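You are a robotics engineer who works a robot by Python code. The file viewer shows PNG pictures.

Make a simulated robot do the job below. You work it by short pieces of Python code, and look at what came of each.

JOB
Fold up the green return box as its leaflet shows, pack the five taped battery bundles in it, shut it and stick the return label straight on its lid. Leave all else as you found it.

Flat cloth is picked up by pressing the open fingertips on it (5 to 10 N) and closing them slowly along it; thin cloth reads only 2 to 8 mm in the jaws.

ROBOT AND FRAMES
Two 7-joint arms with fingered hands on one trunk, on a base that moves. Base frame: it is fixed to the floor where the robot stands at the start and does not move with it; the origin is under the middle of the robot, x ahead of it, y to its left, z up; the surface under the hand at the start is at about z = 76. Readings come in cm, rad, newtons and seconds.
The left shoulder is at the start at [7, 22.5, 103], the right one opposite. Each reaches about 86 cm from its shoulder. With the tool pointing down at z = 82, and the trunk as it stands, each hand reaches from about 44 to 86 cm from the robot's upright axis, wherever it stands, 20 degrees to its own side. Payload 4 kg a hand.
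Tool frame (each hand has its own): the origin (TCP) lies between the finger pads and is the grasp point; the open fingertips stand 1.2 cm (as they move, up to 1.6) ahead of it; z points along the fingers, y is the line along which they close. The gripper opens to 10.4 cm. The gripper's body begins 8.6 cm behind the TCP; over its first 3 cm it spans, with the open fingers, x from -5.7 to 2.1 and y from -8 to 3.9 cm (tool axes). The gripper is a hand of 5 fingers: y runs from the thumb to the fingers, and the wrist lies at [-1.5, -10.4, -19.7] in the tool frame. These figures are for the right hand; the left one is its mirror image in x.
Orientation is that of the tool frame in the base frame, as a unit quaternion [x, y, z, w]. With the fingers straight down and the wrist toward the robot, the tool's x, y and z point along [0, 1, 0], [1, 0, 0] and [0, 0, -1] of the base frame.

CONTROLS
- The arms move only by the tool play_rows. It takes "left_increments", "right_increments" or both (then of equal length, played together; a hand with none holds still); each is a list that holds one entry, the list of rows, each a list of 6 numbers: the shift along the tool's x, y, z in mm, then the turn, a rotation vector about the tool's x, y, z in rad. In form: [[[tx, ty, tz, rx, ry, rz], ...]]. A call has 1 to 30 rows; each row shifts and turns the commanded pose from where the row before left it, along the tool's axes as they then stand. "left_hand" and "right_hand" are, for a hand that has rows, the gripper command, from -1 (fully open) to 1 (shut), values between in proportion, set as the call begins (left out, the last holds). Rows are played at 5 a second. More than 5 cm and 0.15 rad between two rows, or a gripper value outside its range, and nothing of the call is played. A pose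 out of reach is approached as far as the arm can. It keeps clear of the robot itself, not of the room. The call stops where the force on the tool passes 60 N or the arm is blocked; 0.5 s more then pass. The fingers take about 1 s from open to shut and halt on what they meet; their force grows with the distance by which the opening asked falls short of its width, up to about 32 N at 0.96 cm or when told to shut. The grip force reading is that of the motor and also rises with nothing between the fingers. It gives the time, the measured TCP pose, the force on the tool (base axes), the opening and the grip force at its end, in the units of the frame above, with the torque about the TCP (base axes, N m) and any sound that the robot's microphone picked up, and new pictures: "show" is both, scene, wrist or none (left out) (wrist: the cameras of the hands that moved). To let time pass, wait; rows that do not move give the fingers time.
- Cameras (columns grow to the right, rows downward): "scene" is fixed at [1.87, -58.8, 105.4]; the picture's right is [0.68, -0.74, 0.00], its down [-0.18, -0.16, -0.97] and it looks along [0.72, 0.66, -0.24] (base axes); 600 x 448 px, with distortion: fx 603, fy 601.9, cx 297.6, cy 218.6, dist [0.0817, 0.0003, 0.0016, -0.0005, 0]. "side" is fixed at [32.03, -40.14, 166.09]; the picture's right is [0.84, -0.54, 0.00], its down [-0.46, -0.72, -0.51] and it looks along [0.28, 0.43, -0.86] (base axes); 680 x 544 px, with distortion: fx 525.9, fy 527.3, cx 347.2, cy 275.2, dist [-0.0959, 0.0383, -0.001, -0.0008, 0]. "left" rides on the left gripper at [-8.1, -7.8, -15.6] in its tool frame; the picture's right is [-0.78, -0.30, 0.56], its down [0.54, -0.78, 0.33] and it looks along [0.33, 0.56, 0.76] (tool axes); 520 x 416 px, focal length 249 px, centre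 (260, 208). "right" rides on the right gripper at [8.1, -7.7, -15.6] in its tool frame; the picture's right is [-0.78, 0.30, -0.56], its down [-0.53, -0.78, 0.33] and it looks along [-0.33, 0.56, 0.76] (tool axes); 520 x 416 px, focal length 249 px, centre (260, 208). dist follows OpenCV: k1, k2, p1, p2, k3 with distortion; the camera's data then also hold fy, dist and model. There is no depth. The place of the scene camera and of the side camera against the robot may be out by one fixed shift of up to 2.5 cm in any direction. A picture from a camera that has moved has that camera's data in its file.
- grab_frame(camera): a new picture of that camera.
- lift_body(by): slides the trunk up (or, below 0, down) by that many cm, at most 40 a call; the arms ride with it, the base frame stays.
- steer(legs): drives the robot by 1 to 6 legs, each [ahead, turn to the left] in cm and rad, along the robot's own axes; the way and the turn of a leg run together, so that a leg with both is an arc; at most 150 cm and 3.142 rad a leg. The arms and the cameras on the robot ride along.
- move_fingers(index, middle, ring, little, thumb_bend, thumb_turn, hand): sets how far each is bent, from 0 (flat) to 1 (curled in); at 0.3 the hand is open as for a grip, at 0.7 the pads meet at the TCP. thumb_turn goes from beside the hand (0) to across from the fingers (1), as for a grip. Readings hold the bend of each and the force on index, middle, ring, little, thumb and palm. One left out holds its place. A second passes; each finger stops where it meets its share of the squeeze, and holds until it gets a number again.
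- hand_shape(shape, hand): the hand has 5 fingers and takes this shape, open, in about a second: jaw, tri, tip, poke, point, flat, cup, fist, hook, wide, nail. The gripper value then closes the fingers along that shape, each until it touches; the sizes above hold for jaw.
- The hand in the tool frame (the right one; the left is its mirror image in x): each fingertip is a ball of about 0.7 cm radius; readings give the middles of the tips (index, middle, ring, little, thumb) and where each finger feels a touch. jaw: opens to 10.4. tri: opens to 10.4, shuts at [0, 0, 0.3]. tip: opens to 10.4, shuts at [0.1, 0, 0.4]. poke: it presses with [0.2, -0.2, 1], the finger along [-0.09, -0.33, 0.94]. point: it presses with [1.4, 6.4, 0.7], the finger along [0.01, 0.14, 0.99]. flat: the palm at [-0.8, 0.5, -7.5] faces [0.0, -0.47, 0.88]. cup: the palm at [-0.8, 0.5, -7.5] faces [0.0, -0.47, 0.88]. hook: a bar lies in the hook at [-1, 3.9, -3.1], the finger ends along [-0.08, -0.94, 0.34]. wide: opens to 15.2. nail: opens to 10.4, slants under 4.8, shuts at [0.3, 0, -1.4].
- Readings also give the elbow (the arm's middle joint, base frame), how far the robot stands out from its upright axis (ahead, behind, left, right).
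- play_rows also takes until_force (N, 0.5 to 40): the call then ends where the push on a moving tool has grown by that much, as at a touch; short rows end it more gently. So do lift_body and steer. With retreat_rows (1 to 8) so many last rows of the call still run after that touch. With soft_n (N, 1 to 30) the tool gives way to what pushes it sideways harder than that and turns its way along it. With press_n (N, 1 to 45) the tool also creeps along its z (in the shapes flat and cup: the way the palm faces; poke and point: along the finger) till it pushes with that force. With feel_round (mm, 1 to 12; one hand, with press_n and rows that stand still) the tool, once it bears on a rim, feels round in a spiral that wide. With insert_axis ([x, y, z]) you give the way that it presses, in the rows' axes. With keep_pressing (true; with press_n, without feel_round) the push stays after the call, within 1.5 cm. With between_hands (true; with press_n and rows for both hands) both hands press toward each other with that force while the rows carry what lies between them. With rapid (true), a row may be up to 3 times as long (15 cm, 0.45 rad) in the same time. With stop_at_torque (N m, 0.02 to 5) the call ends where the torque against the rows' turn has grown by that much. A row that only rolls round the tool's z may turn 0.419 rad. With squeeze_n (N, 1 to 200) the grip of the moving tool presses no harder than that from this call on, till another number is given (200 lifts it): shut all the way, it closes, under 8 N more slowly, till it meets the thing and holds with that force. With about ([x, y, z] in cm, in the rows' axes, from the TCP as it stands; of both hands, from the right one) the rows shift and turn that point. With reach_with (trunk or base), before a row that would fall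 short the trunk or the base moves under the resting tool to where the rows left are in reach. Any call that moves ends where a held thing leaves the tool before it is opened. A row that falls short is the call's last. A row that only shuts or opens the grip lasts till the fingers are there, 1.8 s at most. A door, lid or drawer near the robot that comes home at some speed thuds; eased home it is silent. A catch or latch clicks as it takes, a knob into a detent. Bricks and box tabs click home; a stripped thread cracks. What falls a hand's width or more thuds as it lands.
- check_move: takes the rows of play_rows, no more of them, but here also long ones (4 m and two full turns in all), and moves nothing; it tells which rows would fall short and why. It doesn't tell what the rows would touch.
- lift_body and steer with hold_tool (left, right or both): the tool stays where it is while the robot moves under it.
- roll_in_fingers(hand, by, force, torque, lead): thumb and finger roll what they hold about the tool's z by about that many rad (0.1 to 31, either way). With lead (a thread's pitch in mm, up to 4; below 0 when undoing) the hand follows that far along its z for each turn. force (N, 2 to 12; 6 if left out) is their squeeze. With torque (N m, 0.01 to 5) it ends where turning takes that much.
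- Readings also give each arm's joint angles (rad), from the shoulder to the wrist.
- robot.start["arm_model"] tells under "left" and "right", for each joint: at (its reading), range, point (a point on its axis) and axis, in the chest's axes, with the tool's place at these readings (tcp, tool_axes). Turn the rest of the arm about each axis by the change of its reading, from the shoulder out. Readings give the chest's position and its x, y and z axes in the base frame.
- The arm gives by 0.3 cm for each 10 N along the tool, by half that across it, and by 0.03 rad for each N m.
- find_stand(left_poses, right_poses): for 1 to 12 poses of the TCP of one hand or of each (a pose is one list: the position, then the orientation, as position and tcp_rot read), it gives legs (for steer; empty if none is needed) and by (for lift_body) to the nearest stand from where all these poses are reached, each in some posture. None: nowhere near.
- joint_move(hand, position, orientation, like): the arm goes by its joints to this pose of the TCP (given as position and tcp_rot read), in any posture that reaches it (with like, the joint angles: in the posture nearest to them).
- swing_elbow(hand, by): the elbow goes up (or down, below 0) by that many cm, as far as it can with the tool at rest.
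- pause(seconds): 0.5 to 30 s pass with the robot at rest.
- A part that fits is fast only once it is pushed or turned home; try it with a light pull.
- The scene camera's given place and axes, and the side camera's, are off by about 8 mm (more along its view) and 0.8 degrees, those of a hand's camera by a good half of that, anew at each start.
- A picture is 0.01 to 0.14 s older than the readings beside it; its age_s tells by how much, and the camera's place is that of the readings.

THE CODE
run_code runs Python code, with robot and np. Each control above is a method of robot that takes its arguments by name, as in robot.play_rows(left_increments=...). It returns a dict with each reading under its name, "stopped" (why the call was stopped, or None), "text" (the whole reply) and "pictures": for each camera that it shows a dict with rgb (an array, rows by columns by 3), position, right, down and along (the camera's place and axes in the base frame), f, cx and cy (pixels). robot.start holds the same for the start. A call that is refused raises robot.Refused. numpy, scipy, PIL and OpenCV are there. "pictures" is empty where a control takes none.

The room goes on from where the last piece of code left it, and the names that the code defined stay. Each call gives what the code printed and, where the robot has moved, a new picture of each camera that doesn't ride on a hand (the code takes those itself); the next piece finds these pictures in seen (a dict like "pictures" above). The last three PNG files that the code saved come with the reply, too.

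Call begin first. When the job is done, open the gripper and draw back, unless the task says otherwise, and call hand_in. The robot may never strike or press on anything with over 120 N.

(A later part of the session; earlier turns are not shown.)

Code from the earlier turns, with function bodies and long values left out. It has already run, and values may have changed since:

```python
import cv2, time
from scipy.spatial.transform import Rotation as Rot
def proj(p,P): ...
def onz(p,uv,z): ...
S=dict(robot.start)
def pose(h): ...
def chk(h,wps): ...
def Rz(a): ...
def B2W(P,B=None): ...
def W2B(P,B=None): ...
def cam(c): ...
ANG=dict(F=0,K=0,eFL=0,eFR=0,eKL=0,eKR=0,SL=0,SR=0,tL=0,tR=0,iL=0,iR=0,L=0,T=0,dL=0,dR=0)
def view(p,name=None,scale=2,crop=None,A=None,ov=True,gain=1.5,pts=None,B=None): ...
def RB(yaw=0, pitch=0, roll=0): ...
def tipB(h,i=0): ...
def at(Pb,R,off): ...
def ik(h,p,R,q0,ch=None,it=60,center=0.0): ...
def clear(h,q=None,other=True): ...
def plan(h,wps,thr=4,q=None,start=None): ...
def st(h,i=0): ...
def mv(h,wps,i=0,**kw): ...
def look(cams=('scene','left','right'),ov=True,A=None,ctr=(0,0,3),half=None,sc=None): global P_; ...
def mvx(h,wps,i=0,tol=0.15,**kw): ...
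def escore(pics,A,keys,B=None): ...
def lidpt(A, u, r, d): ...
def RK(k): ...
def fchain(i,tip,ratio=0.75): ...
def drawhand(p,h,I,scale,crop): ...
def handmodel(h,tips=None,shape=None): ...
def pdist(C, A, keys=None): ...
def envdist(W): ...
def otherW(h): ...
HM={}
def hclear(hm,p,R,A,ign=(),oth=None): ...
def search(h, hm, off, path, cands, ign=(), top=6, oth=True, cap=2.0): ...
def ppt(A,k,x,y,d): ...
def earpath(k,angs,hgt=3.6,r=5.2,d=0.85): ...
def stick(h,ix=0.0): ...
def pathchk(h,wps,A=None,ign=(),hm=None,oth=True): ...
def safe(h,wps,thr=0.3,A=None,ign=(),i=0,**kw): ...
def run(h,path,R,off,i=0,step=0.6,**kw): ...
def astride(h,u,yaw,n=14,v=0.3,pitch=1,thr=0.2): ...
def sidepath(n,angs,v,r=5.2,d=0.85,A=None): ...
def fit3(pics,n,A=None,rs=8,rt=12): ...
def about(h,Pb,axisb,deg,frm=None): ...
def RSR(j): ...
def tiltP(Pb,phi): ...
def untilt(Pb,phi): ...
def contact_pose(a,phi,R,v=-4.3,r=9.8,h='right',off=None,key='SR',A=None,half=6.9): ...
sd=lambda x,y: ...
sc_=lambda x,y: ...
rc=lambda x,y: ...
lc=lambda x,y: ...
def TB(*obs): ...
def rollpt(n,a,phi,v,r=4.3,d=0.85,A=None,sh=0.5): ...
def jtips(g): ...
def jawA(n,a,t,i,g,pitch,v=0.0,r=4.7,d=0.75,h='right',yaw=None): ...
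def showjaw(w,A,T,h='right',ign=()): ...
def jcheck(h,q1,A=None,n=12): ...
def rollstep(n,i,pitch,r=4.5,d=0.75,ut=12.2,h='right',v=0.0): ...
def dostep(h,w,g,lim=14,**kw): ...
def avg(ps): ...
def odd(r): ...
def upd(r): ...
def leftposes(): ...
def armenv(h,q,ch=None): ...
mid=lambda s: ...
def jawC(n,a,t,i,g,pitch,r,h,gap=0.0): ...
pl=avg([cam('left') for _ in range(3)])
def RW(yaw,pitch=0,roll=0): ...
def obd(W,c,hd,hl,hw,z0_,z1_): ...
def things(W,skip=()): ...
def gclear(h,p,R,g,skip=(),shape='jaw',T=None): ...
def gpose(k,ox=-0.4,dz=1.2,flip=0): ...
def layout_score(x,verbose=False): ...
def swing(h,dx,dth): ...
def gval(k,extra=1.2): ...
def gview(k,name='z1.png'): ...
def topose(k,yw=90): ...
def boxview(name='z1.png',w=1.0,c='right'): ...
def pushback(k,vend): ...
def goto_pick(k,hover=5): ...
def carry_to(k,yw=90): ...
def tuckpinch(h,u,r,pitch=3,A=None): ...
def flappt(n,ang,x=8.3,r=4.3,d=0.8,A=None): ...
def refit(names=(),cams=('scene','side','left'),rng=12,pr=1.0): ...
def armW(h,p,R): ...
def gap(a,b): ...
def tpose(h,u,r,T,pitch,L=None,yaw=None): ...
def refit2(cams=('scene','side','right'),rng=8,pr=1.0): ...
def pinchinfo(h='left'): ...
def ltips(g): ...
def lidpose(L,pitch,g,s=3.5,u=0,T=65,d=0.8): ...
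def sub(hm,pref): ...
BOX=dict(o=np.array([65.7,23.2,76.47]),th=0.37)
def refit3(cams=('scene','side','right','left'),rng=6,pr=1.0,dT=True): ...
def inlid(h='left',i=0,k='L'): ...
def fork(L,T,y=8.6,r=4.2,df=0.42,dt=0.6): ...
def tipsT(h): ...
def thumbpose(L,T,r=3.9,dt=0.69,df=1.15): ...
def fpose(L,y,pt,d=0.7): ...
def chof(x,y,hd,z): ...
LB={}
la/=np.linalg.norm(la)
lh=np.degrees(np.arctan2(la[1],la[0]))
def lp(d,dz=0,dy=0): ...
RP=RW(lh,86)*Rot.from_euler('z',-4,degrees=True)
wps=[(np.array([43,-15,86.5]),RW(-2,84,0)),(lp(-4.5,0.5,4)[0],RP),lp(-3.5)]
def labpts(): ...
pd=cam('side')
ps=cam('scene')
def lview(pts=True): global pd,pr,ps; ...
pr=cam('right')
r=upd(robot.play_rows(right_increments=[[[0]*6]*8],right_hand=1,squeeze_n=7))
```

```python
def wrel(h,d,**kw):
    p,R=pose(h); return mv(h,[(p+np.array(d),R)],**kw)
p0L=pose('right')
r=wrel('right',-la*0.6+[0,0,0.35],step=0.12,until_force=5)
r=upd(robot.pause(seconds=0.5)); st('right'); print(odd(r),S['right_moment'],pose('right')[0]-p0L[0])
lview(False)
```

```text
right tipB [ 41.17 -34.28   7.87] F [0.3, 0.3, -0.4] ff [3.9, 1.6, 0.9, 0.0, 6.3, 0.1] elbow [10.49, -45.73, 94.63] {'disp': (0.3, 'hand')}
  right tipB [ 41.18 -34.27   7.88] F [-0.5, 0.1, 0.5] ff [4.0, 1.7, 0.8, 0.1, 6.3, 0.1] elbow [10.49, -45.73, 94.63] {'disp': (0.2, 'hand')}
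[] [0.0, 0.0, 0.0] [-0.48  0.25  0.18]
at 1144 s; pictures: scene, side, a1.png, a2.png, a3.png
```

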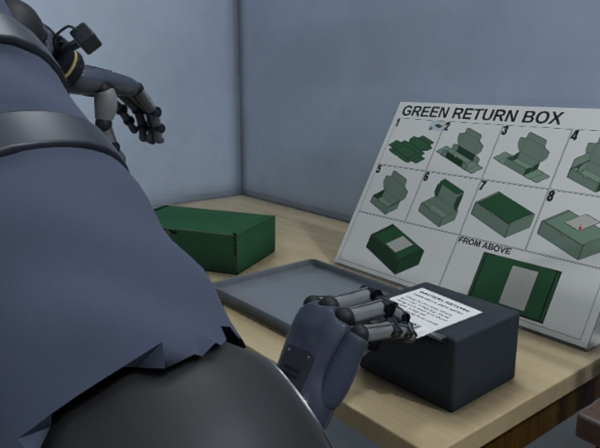

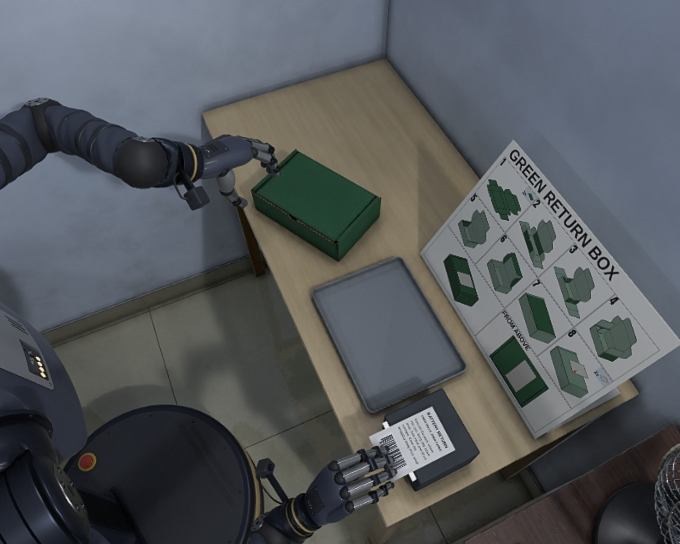

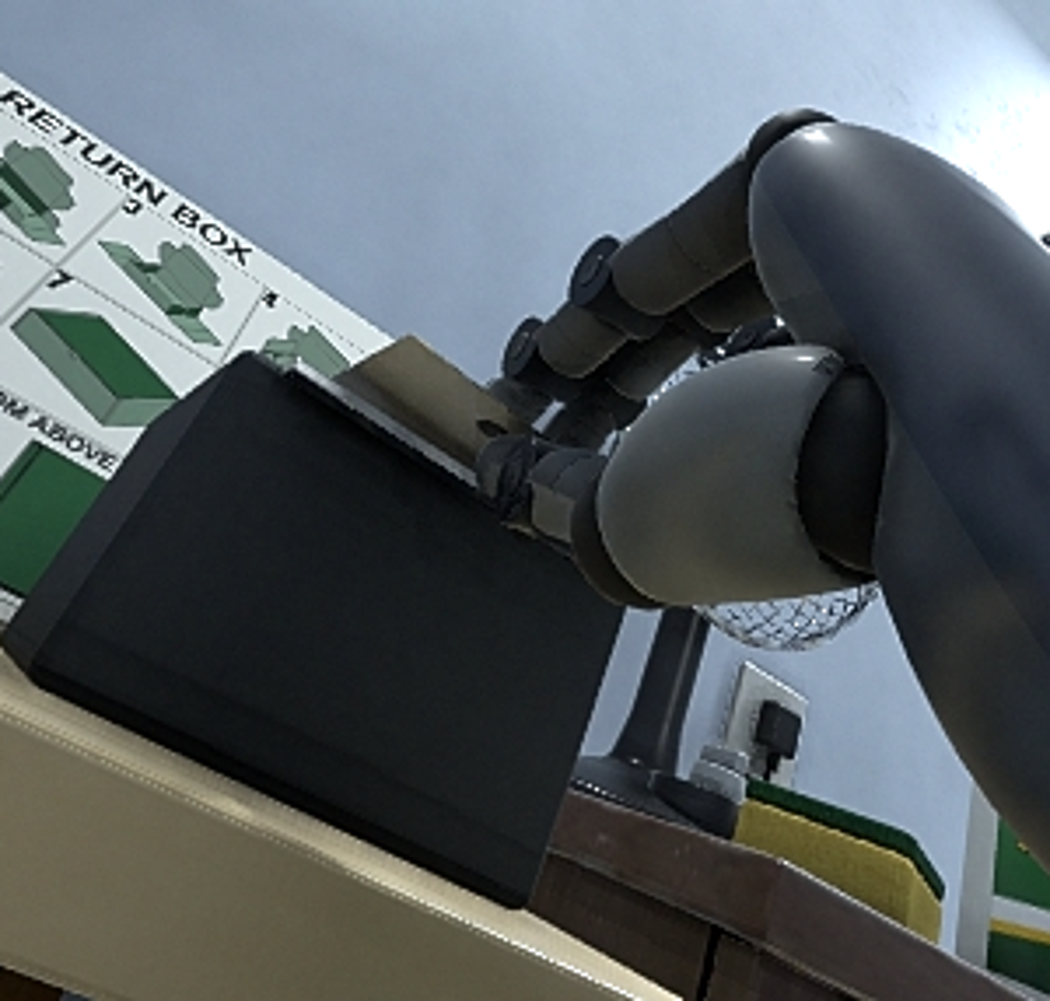

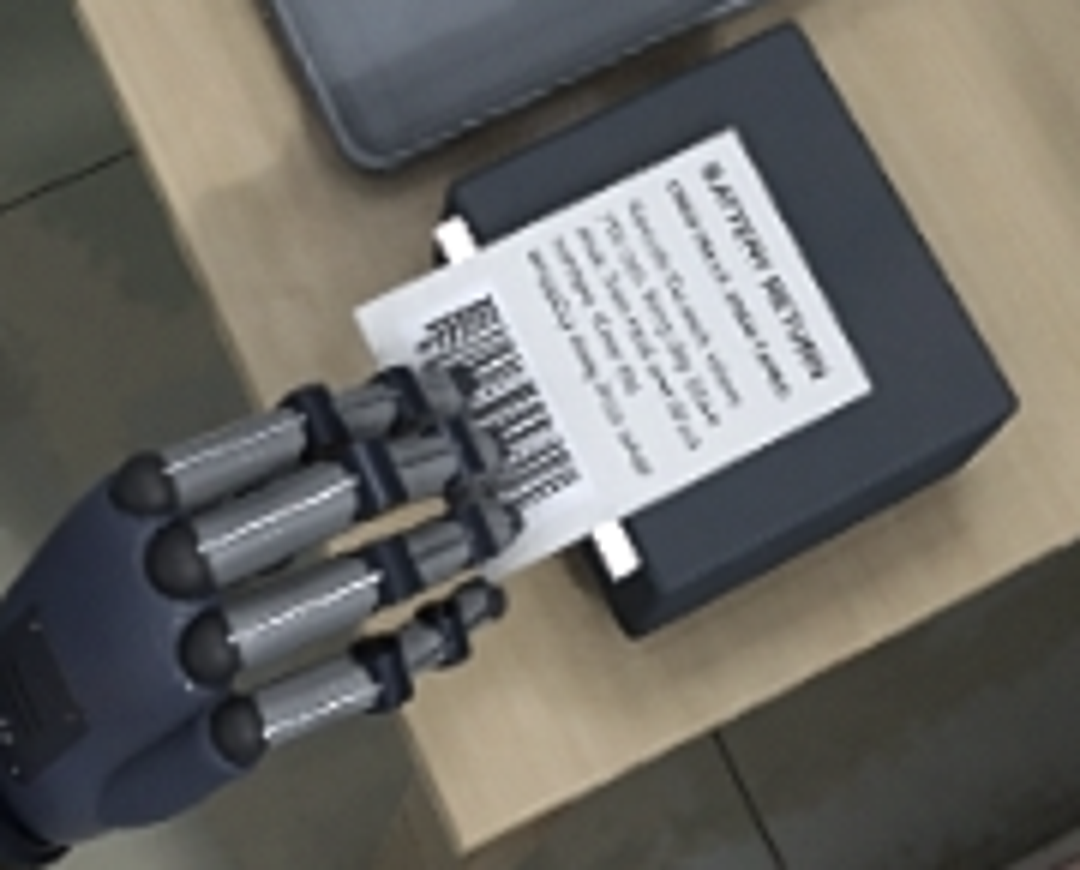

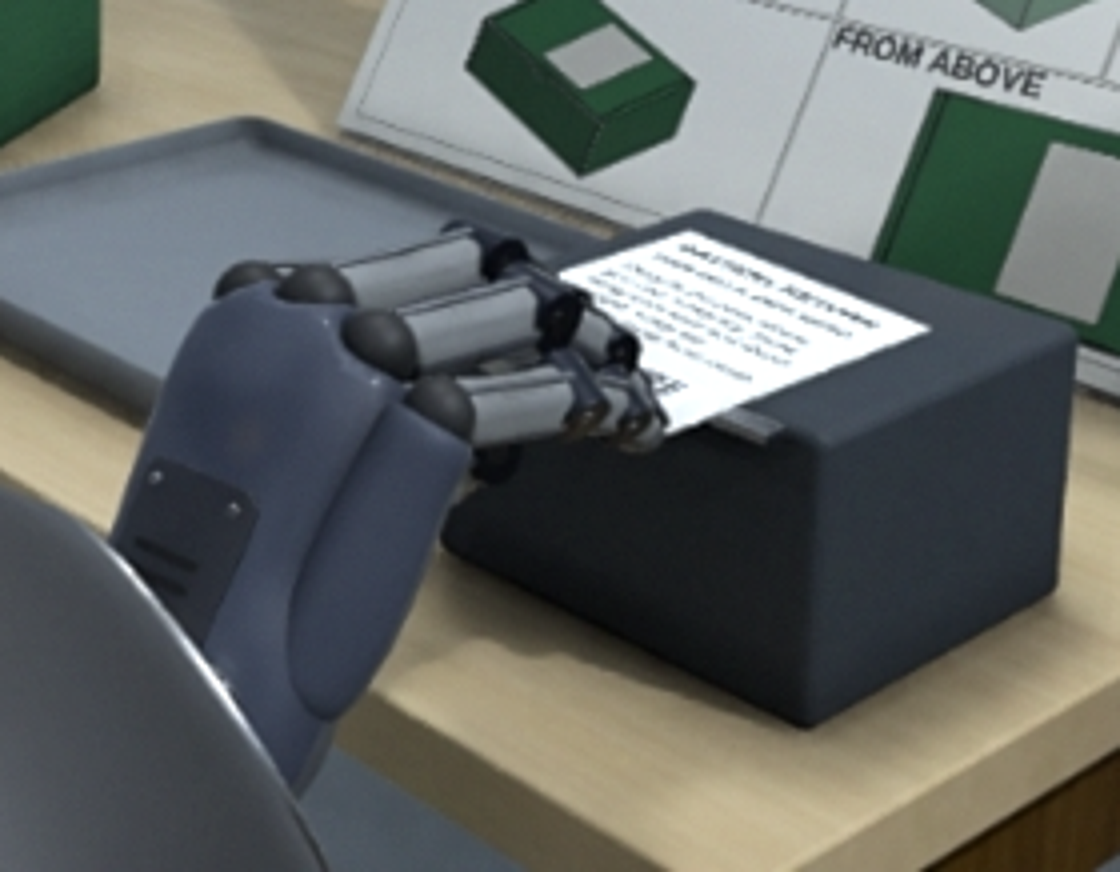

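```python
r=wrel('right',-la*0.3+[0,0,1.0],step=0.25,until_force=5)
r=wrel('right',[0.5,1.0,3.0],step=0.5,until_force=5)
r=upd(robot.pause(seconds=0.7)); st('right'); print(S['right_joint angles'])
pr=cam('right'); view(pr,'a1.png',3.5,(110,130,410,416),ov=False)
pd=avg([cam('side') for _ in range(4)]); view(pd,'a2.png',8,(350,385,480,500),ov=False,gain=1.2)
ps=avg([cam('scene') for _ in range(4)]); view(ps,'a3.png',6,(330,200,510,350),ov=False,gain=1.2)
```

```text
right tipB [ 41.05 -34.42   8.89] F [0.0, 0.2, -0.7] ff [4.1, 1.4, 0.7, 0.0, 6.0, 0.0] elbow [10.76, -46.54, 95.24] {'disp': (0.4, 'hand')}
  right tipB [ 40.35 -33.74  11.88] F [0.6, -1.0, 0.0] ff [4.2, 1.0, 1.0, 0.1, 6.0, 0.0] elbow [11.03, -47.18, 96.26] {'disp': (0.8, 'hand')}
  right tipB [ 40.35 -33.75  11.86] F [0.3, -0.1, 0.3] ff [4.2, 0.9, 1.0, 0.0, 6.2, 0.0] elbow [11.09, -46.85, 96.28] {'disp': (0.8, 'hand')}
[-0.134, 1.0, -0.84, 1.883, -1.773, -1.48, 2.231]
at 1148 s; pictures: scene, side, a1.png, a2.png, a3.png
```

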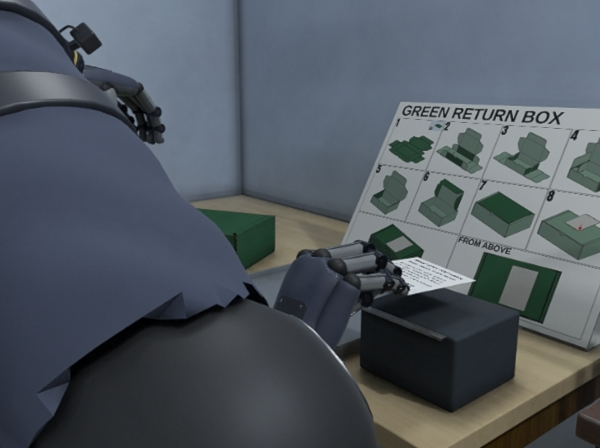

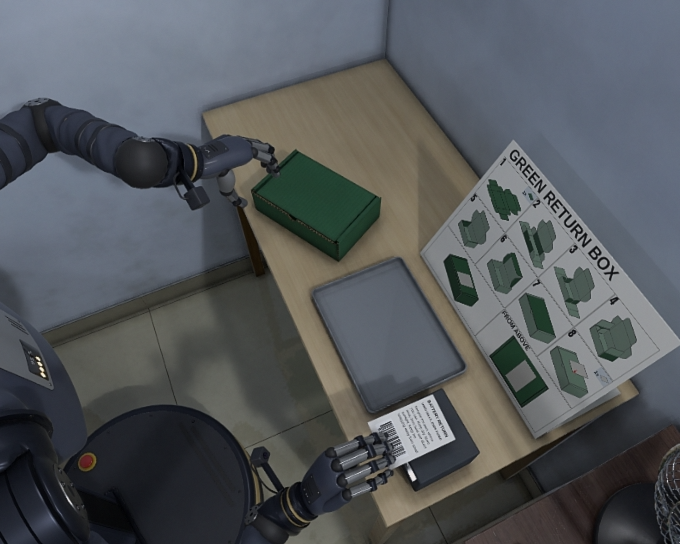

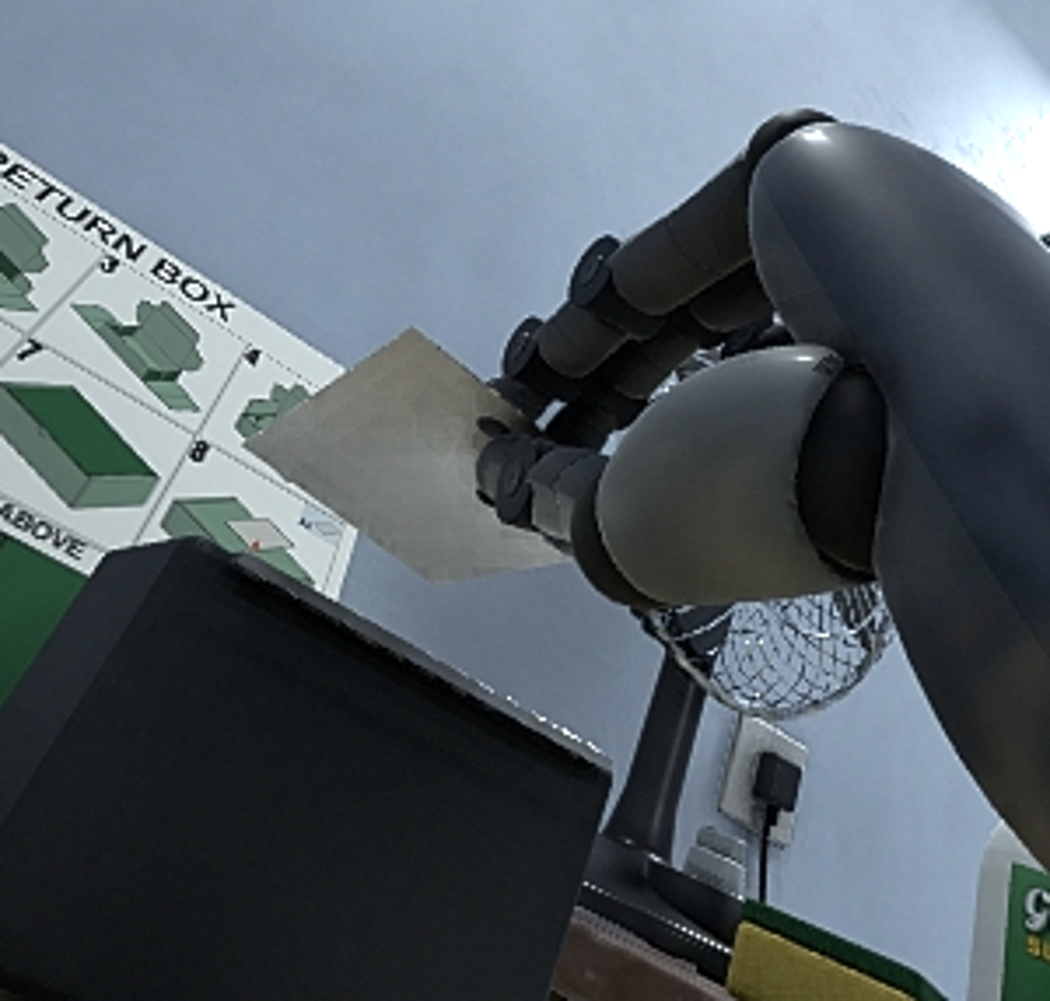

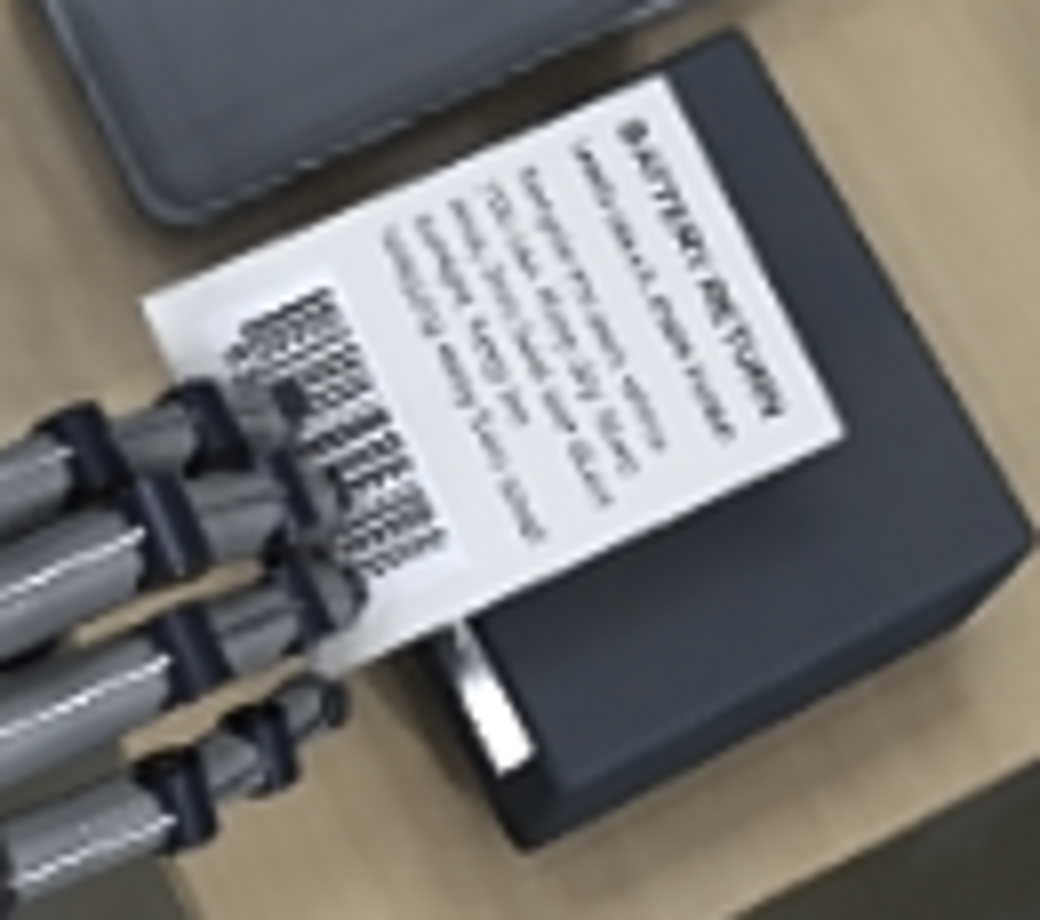

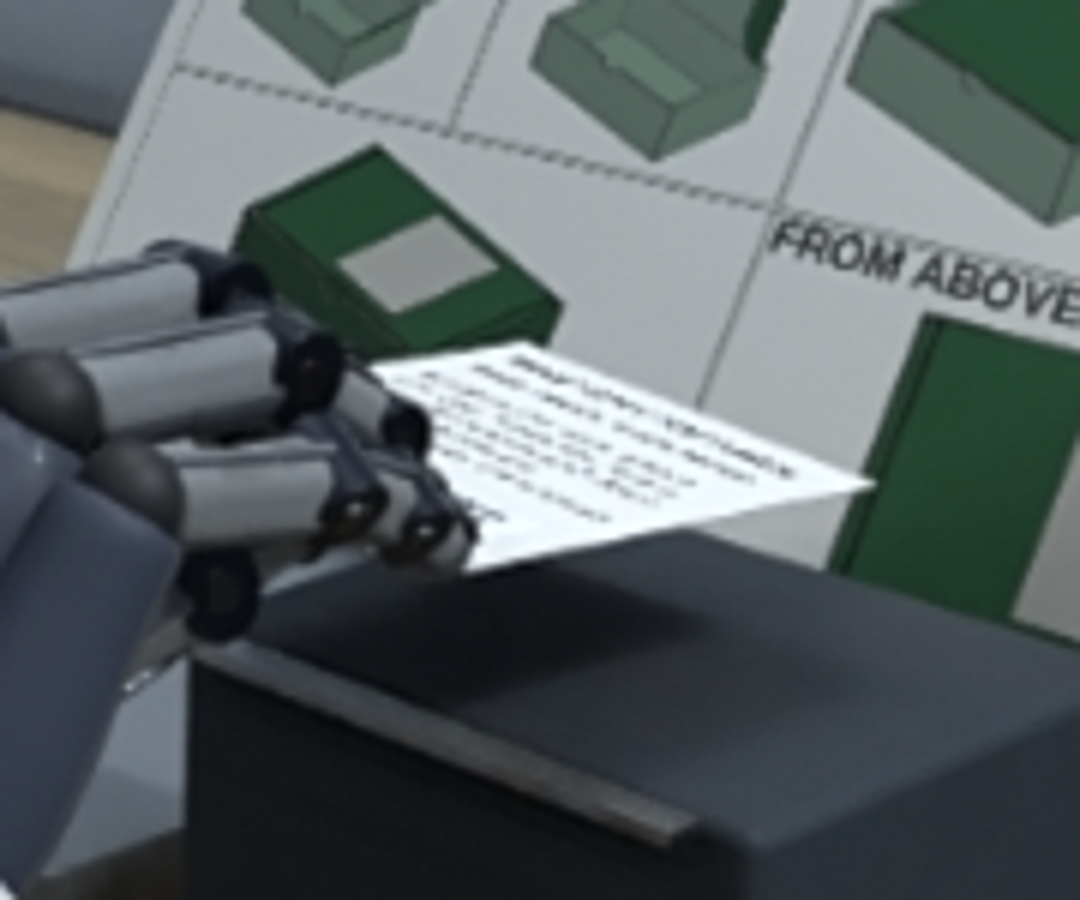

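```python
from scipy.optimize import least_squares
LW,LL=7.68,11.45
# label frame: x right, y far, z up (print side); origin centre
LC={'NL':[-LW/2,-LL/2,0],'NR':[LW/2,-LL/2,0],'FR':[LW/2,LL/2,0],'FL':[-LW/2,LL/2,0]}
def uvs(xy,sc,c): return (np.array(xy,float)+0.5)/sc-0.5+np.array(c)
def fitlab(obs,c0,R0):
    def res(x):
        R=Rot.from_rotvec(x[3:])*R0
        return np.concatenate([(proj(p,c0+x[:3]+R.apply(LC[k]))-uv)*w for p,k,uv,w in obs])
    x=least_squares(res,np.zeros(6)).x; print('  res',res(x).round(1)); return c0+x[:3],Rot.from_rotvec(x[3:])*R0
def labinfo(c,R):
    y=R.apply([0,1,0]); x=R.apply([1,0,0]); print('  centre',c.round(2),'box',W2B(c).round(2),'heading %.1f (box %.1f) pitch %.1f roll(right up) %.1f'%(np.degrees(np.arctan2(y[1],y[0])),np.degrees(np.arctan2(y[1],y[0])-BOX['th']),np.degrees(np.arcsin(y[2])),np.degrees(np.arcsin(x[2]))))
obs=[(pr,'NL',uvs((412,327),3.5,(110,130)),1),(pr,'FL',uvs((243,446),3.5,(110,130)),1),(pr,'FR',uvs((436,583),3.5,(110,130)),1),
 (pd,'NL',uvs((137,298),8,(350,385)),1),(pd,'FL',uvs((664,72),8,(350,385)),1),(pd,'FR',uvs((848,436),8,(350,385)),1),
 (ps,'FL',uvs((524,340),6,(330,200)),1),(ps,'FR',uvs((878,484),6,(330,200)),1)]
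R0=Rz(np.radians(-7-90)); c,Rl=fitlab(obs,np.array([52.,-28,87]),R0); labinfo(c,Rl)
p,R=pose('right'); cT=R.inv().apply(c-p); RT=R.inv()*Rl; print(cT,RT.as_matrix().round(3))
c2,Rl2=fitlab(obs[3:],c,Rl); labinfo(c2,Rl2)
print({k:(cT+RT.apply(v)).round(2) for k,v in LC.items()})
```

```text
res [-0.7 -0.6 -0.8 -0.9 -0.1  0.3  1.4  1.9  1.   1.4  1.2  1.5 -0.8  0.1 -1.1 -0.5]
  centre [ 52.1  -28.04  87.35] box [ 43.3  -30.07  10.88] heading -8.0 (box -28.7) pitch -4.3 roll(right up) -5.0
[-0.28 -0.11  5.04] [[-0.99 -0.01 -0.15]
 [-0.15 -0.01  0.99]
 [-0.01  1.    0.01]]
  res [ 1.   0.5  1.5  0.5  0.9  0.8 -0.6  0.1 -1.9 -0.3]
  centre [ 52.22 -27.81  86.99] box [ 43.12 -29.88  10.52] heading -9.3 (box -30.0) pitch -1.3 roll(right up) -5.1
{'NL': array([ 3.58,  0.53, -0.63]), 'NR': array([-4.  , -0.66, -0.73]), 'FR': array([-4.15, -0.76, 10.71]), 'FL': array([ 3.44,  0.43, 10.82])}
at 1148 s; pictures: none, as the robot has not moved
```

```python
src=np.float32([(566,699),(672,752),(660,841),(542,784)]); dst=np.float32([(-11.4,7.3),(11.4,7.3),(11.4,-7.3),(-11.4,-7.3)])
Hh=cv2.getPerspectiveTransform(src,dst); q_=cv2.perspectiveTransform(np.float32([[(610,730),(645,748),(636,819),(597,799)]]),Hh)[0]; print(q_.round(2),q_.mean(0))
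def lidw(v): 
    a=ppt(ANG,'L',0,0,0.085); b=ppt(ANG,'L',0,13.96,0.085); return a[2]+(b[2]-a[2])*(v-a[1])/(b[1]-a[1])
print(lidw(5.7),lidw(-5.7))
UL=1.95
def labtarget(tilt,gap,du=0,dv=0,dyaw=0,droll=0):
    # far edge over its final place, near end raised by tilt
    Rl=Rz(BOX['th']-np.pi/2+np.radians(dyaw))*Rot.from_euler('x',-tilt,degrees=True)*Rot.from_euler('y',-droll,degrees=True)
    far=B2W([UL+du,LL/2+dv,lidw(LL/2)+gap]); c=far-Rl.apply([0,LL/2,0]); R=Rl*RT.inv(); return c-R.apply(cT),R
for tilt in (10,12,14,17,20):
    p,R=labtarget(tilt,0); q,e,m,pts=ik('right',p,R,np.array([0.8,0.1,-1.2,1.5,-0.9,-0.8,1.5]),it=80,center=0.3)
    print(tilt,W2B(p).round(1),hclear(HM['right'],p,R,ANG)[:4],'m %.2f e %.1f'%(m,e),q.round(2),pts[3].round(0),{k:v for k,v in clear('right',q,False).items() if v[0]<6})
```

```text
[[-1.66  5.8 ]
 [ 5.83  5.71]
 [ 6.37 -5.85]
 [-1.32 -5.69]] [ 2.3  -0.01]
6.4098449574612895 6.011748185255366
10 [ 1.7 -4.9  8.3] [(-0.49, 'F', 'thP'), (-0.21, 'L', 'thP'), (-0.21, 'T', 'thP'), (1.49, 'table', 'flange')] m 0.44 e 0.0 [ 0.7   0.04 -1.43  1.03 -1.66 -1.07  2.2 ] [ 31. -17.  90.] {'table': (1.6, 'wrist'), 'tray': (3.0, 'hand')}
12 [ 1.7 -4.8  8.7] [(-0.19, 'F', 'thP'), (0.21, 'L', 'thP'), (0.21, 'T', 'thP'), (2.36, 'table', 'flange')] m 0.46 e 0.0 [ 0.7   0.06 -1.41  1.08 -1.62 -1.02  2.14] [ 31. -18.  90.] {'table': (2.1, 'wrist'), 'tray': (3.3, 'hand')}
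14 [ 1.7 -4.7  9.1] [(0.21, 'F', 'thP'), (0.65, 'L', 'thP'), (0.65, 'T', 'thP'), (3.24, 'table', 'flange')] m 0.47 e 0.0 [ 0.69  0.07 -1.38  1.13 -1.58 -0.98  2.09] [ 31. -18.  90.] {'table': (2.7, 'wrist'), 'tray': (3.7, 'hand')}
17 [ 1.7 -4.6  9.6] [(0.85, 'F', 'thP'), (1.3, 'L', 'thP'), (1.3, 'T', 'thP'), (4.34, 'table', 'wrist')] m 0.49 e 0.0 [ 0.69  0.09 -1.34  1.2  -1.51 -0.92  2.  ] [ 30. -19.  90.] {'table': (3.7, 'wrist'), 'tray': (4.3, 'wrist')}
20 [ 1.7 -4.4 10.1] [(1.49, 'F', 'thP'), (1.94, 'L', 'thP'), (1.95, 'T', 'thP'), (5.52, 'table', 'wrist')] m 0.50 e 0.0 [ 0.68  0.1  -1.3   1.26 -1.43 -0.86  1.91] [ 30. -19.  90.] {'table': (4.9, 'wrist'), 'tray': (4.8, 'wrist')}
at 1148 s; pictures: none, as the robot has not moved
```

```python
UL=2.05
upd(robot.play_rows(left_increments=[[[0]*6]*5],left_hand=1,squeeze_n=6)); HM['left']=handmodel('left'); tl=tipsT('left'); print(tl.round(2))
RLp=RB(0,-13); offP=(tl[0]+tl[1])/4+tl[4]/2
wps=[at(np.array([-2,0,21.]),RB(0,5),offP),at(np.array([UL,4.3,18.]),RLp,offP)]
pathchk('left',wps); plan('left',wps+[at(np.array([UL,4.3,7.6]),RLp,offP)],thr=8)
a=armW('left',*at(np.array([UL,4.3,7.6]),RLp,offP)); 
p,R=labtarget(15,0); C,Rr,_=HM['right']; print('gap',gap(a,(p+R.apply(C),Rr)))
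wpsR=[(np.array([48.5,-24,91.]),RW(-4,84)*Rot.from_euler('z',-8,degrees=True)),(np.array([52,-5,91.5]),RW(8,80)*Rot.from_euler('z',-8,degrees=True)),labtarget(13,5.5,du=5,dv=-2),labtarget(15,3.0)]
pathchk('right',wpsR,oth=False)
for k in range(1,5): plan('right',wpsR[:k],thr=7)
print(chk('right',wpsR))
```

```text
[[-0.63  0.4   0.41]
 [ 1.11  0.38  0.35]
 [ 2.87  0.37  0.09]
 [ 4.27  0.61 -1.24]
 [-0.06 -0.49  0.17]]
 path [(10.68, 'L', 'ixD'), (10.88, 'K', 'ixD'), (12.84, 'dR', 'ixD'), (12.94, 'F', 'midD')]
 plan left margin 0.42 err 0.00 {} q [ 1.24  0.19 -1.1   0.8   0.76 -1.32  0.79] elbow [ 34.71  32.57 105.4 ]
gap 5.0
 path [(0.24, 'disp', 'thP'), (3.2, 'F', 'thP'), (3.86, 'L', 'thP'), (3.86, 'T', 'thP')]
 plan right margin 0.49 err 0.00 {'disp': (3.0, 'hand')} q [-0.1   1.06 -0.83  2.02 -1.72 -1.35  2.1 ] elbow [ 11.97 -47.97  97.6 ]
 plan right margin 0.48 err 0.00 {'disp': (2.9, 'hand')} q [ 0.17  0.65 -0.96  1.97 -1.68 -0.99  1.83] elbow [ 16.84 -38.06  88.48]
 plan right margin 0.48 err 0.00 {'table': (5.7, 'wrist'), 'tray': (5.0, 'hand'), 'disp': (2.9, 'hand')} q [ 0.53  0.22 -1.08  1.46 -1.67 -0.74  1.95] elbow [ 27.08 -23.46  87.56]
 plan right margin 0.46 err 0.00 {'table': (5.0, 'wrist'), 'tray': (4.7, 'wrist'), 'disp': (2.9, 'hand')} q [ 0.57  0.06 -1.12  1.27 -1.69 -0.77  1.96] elbow [ 27.61 -18.2   87.77]
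every row is in reach
right fingertips at the last pose, as now bent (base frame): [[61.7, 20.5, 89.0], [62.4, 19.0, 89.2], [62.6, 17.2, 89.2], [62.1, 15.4, 89.8], [61.7, 19.7, 88.0]]
at 1151 s; pictures: scene, side
```

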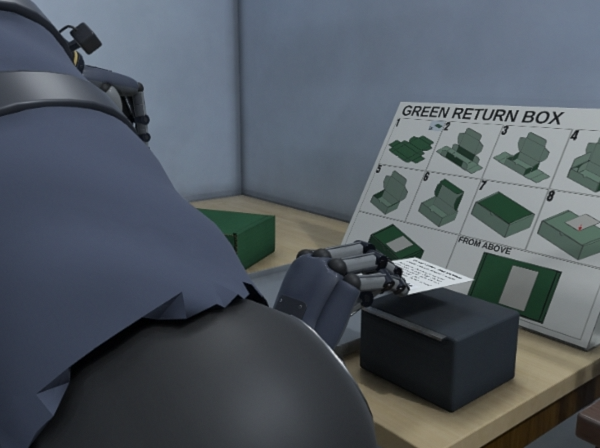

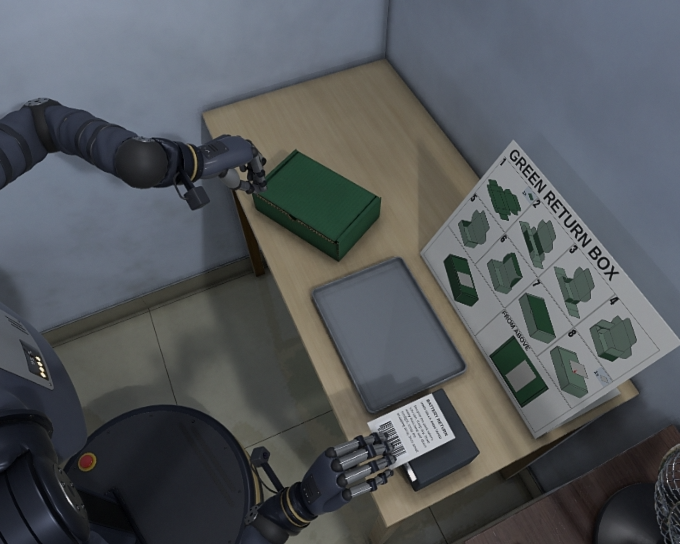

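```python
upd(robot.play_rows(left_increments=[[[0]*6]*3],left_hand=0.9)); HM['left']=handmodel('left'); tl=tipsT('left'); offP=(tl[0]+tl[1])/4+tl[4]/2
safe('left',[at(np.array([-2,0,21.]),RB(0,5),offP),at(np.array([UL,4.8,19.]),RLp,offP)],thr=2)
pics=[avg([cam(c) for _ in range(3)]) for c in ('side','left')]
view(pics[1],'a0.png',2.2); 
print('other',pathchk('right',wpsR)); plan('right',wpsR,thr=7)
r=mv('right',wpsR[:3],step=1.2,astep=0.05,until_force=6)
print(S['right_finger forces'])
look(('side','right'))
```

```text
path [(11.5, 'L', 'ixD'), (11.55, 'K', 'ixD'), (12.88, 'F', 'thD'), (13.49, 'T', 'thD')]
 plan left margin 0.42 err 0.00 {} q [ 1.42  0.19 -1.05  0.81  0.82 -1.5   0.75] elbow [ 35.93  32.68 111.04]
  left tipB [ 2.91  5.78 18.55] F [-0.3, 0.1, -0.2] ff [0.0, 0.1, 0.1, 0.0, 0.0, 0.0] elbow [35.96, 32.02, 110.95] {}
 path [(0.23, 'disp', 'thP'), (3.2, 'F', 'thP'), (3.86, 'L', 'thP'), (3.86, 'T', 'thP')]
other 0.23
 plan right margin 0.46 err 0.00 {'table': (5.0, 'wrist'), 'tray': (4.7, 'wrist'), 'disp': (2.9, 'hand')} q [ 0.57  0.06 -1.12  1.26 -1.7  -0.77  1.97] elbow [ 27.57 -18.17  87.82]
  right tipB [ 6.11 -6.27 14.91] F [-0.2, 0.1, -0.1] ff [4.0, 1.0, 0.9, 0.0, 5.9, 0.0] elbow [26.96, -23.14, 87.83] {}
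[4.0, 1.0, 0.9, 0.0, 5.9, 0.0]
at 1175 s; pictures: scene, side, a0.png, v_side.png, v_right.png
```

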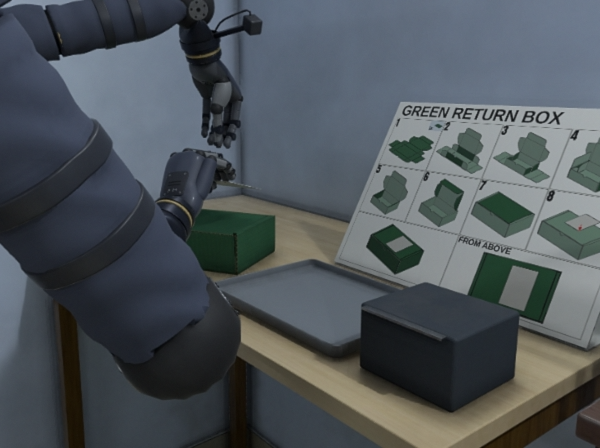

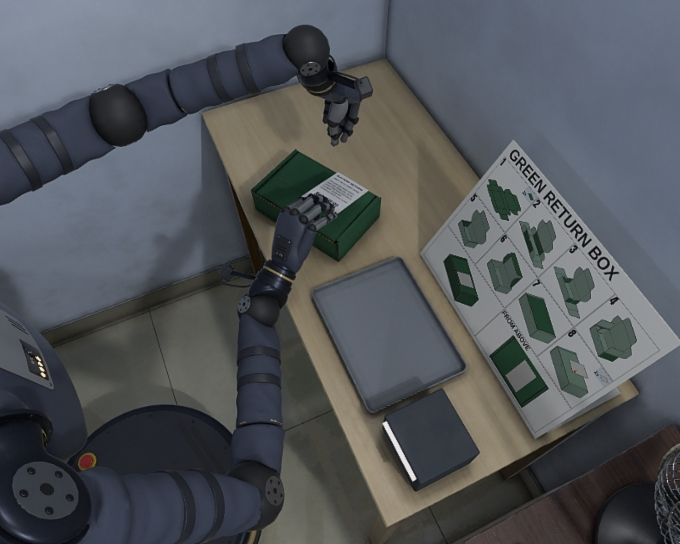

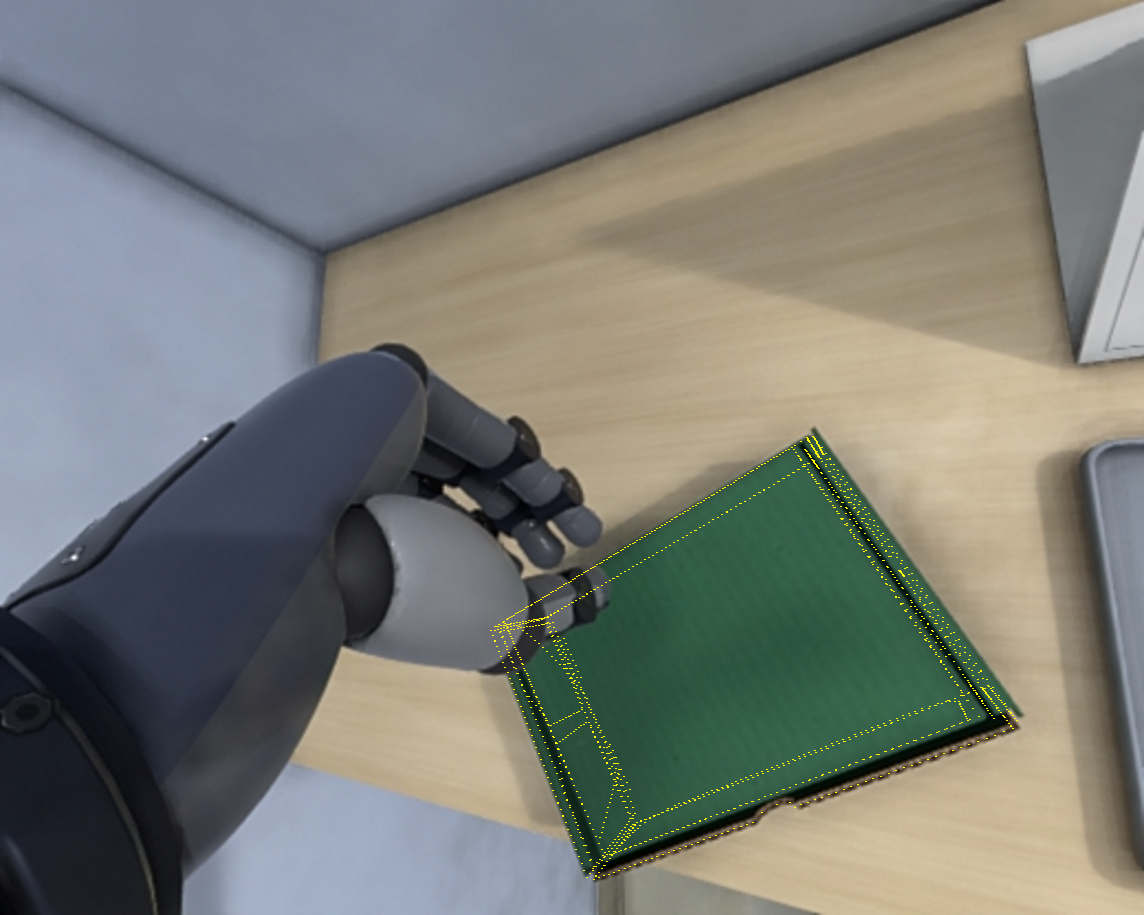

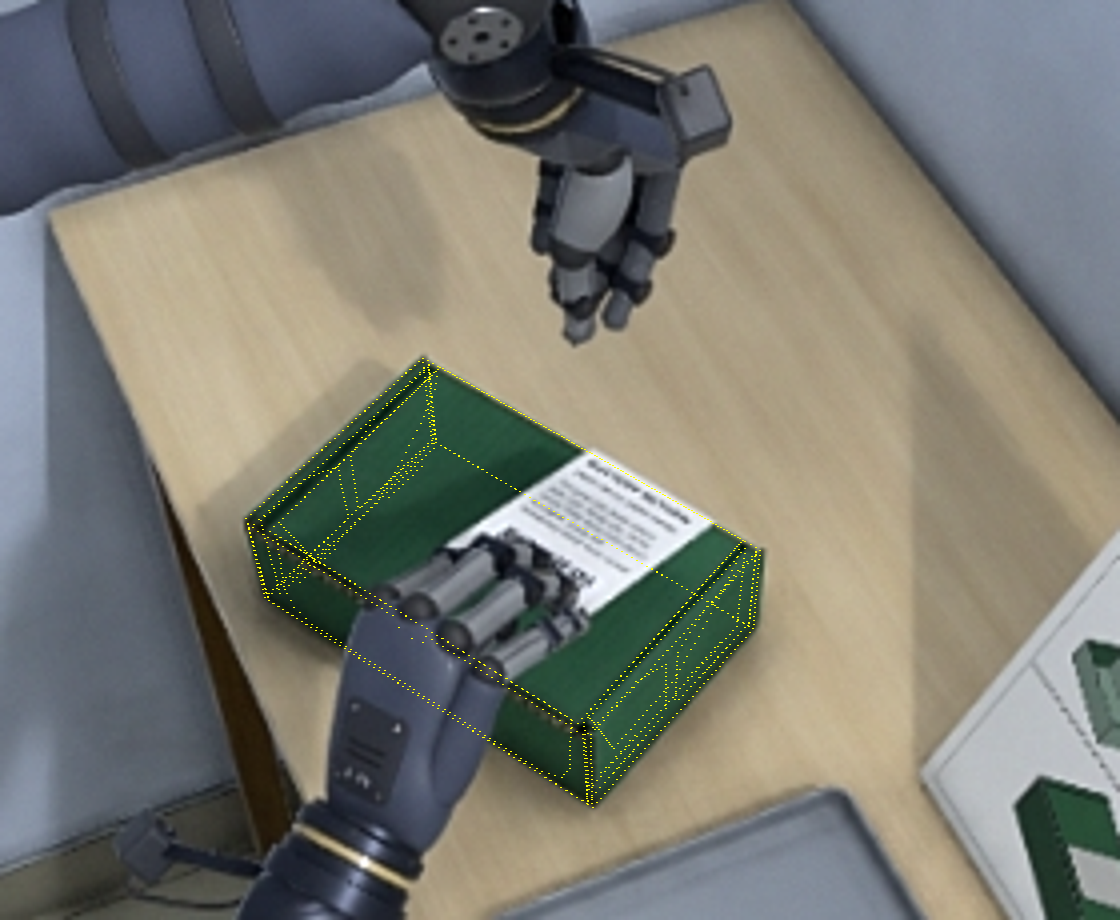

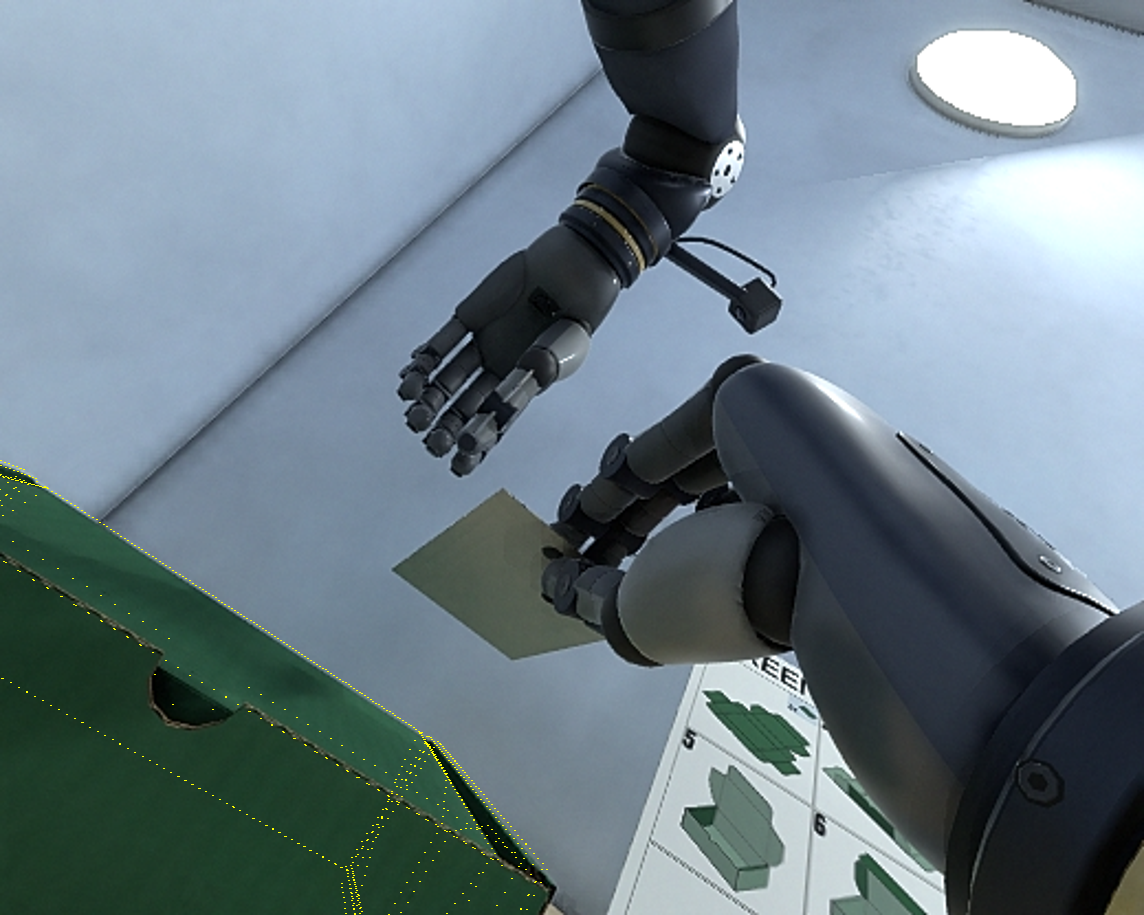

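```python
r=mvx('right',[labtarget(15,3.5),labtarget(15,2.0)],step=0.7,astep=0.04,until_force=4)
upd(robot.pause(seconds=0.5))
def labnow():
    p,R=pose('right'); return p+R.apply(cT),R*RT
def lablook(n=4):
    global pd,pl,ps,pr
    c,Rl=labnow(); labinfo(c,Rl); pts=[c+Rl.apply(v) for v in LC.values()]
    pd=avg([cam('side') for _ in range(n)]); pl=avg([cam('left') for _ in range(n)]); ps=avg([cam('scene') for _ in range(n)]); pr=cam('right')
    view(pd,'a1.png',8,(245,140,390,265),ov=False,gain=1.3,pts=pts)
    view(pl,'a2.png',4.5,(220,180,480,416),ov=False,gain=1.3,pts=pts)
    view(ps,'a3.png',8,(160,170,300,280),ov=False,gain=1.5,pts=pts)
lablook()
```

```text
right tipB [ 1.21 -4.04 11.7 ] F [0.1, 0.4, -0.5] ff [4.0, 1.0, 0.9, 0.1, 5.9, 0.0] elbow [27.67, -18.35, 88.14] {}
  centre [66.01 21.24 86.35] box [2.09 0.34 9.88] heading 21.0 (box 0.4) pitch -15.3 roll(right up) -0.1
at 1178 s; pictures: scene, side, a1.png, a2.png, a3.png
```

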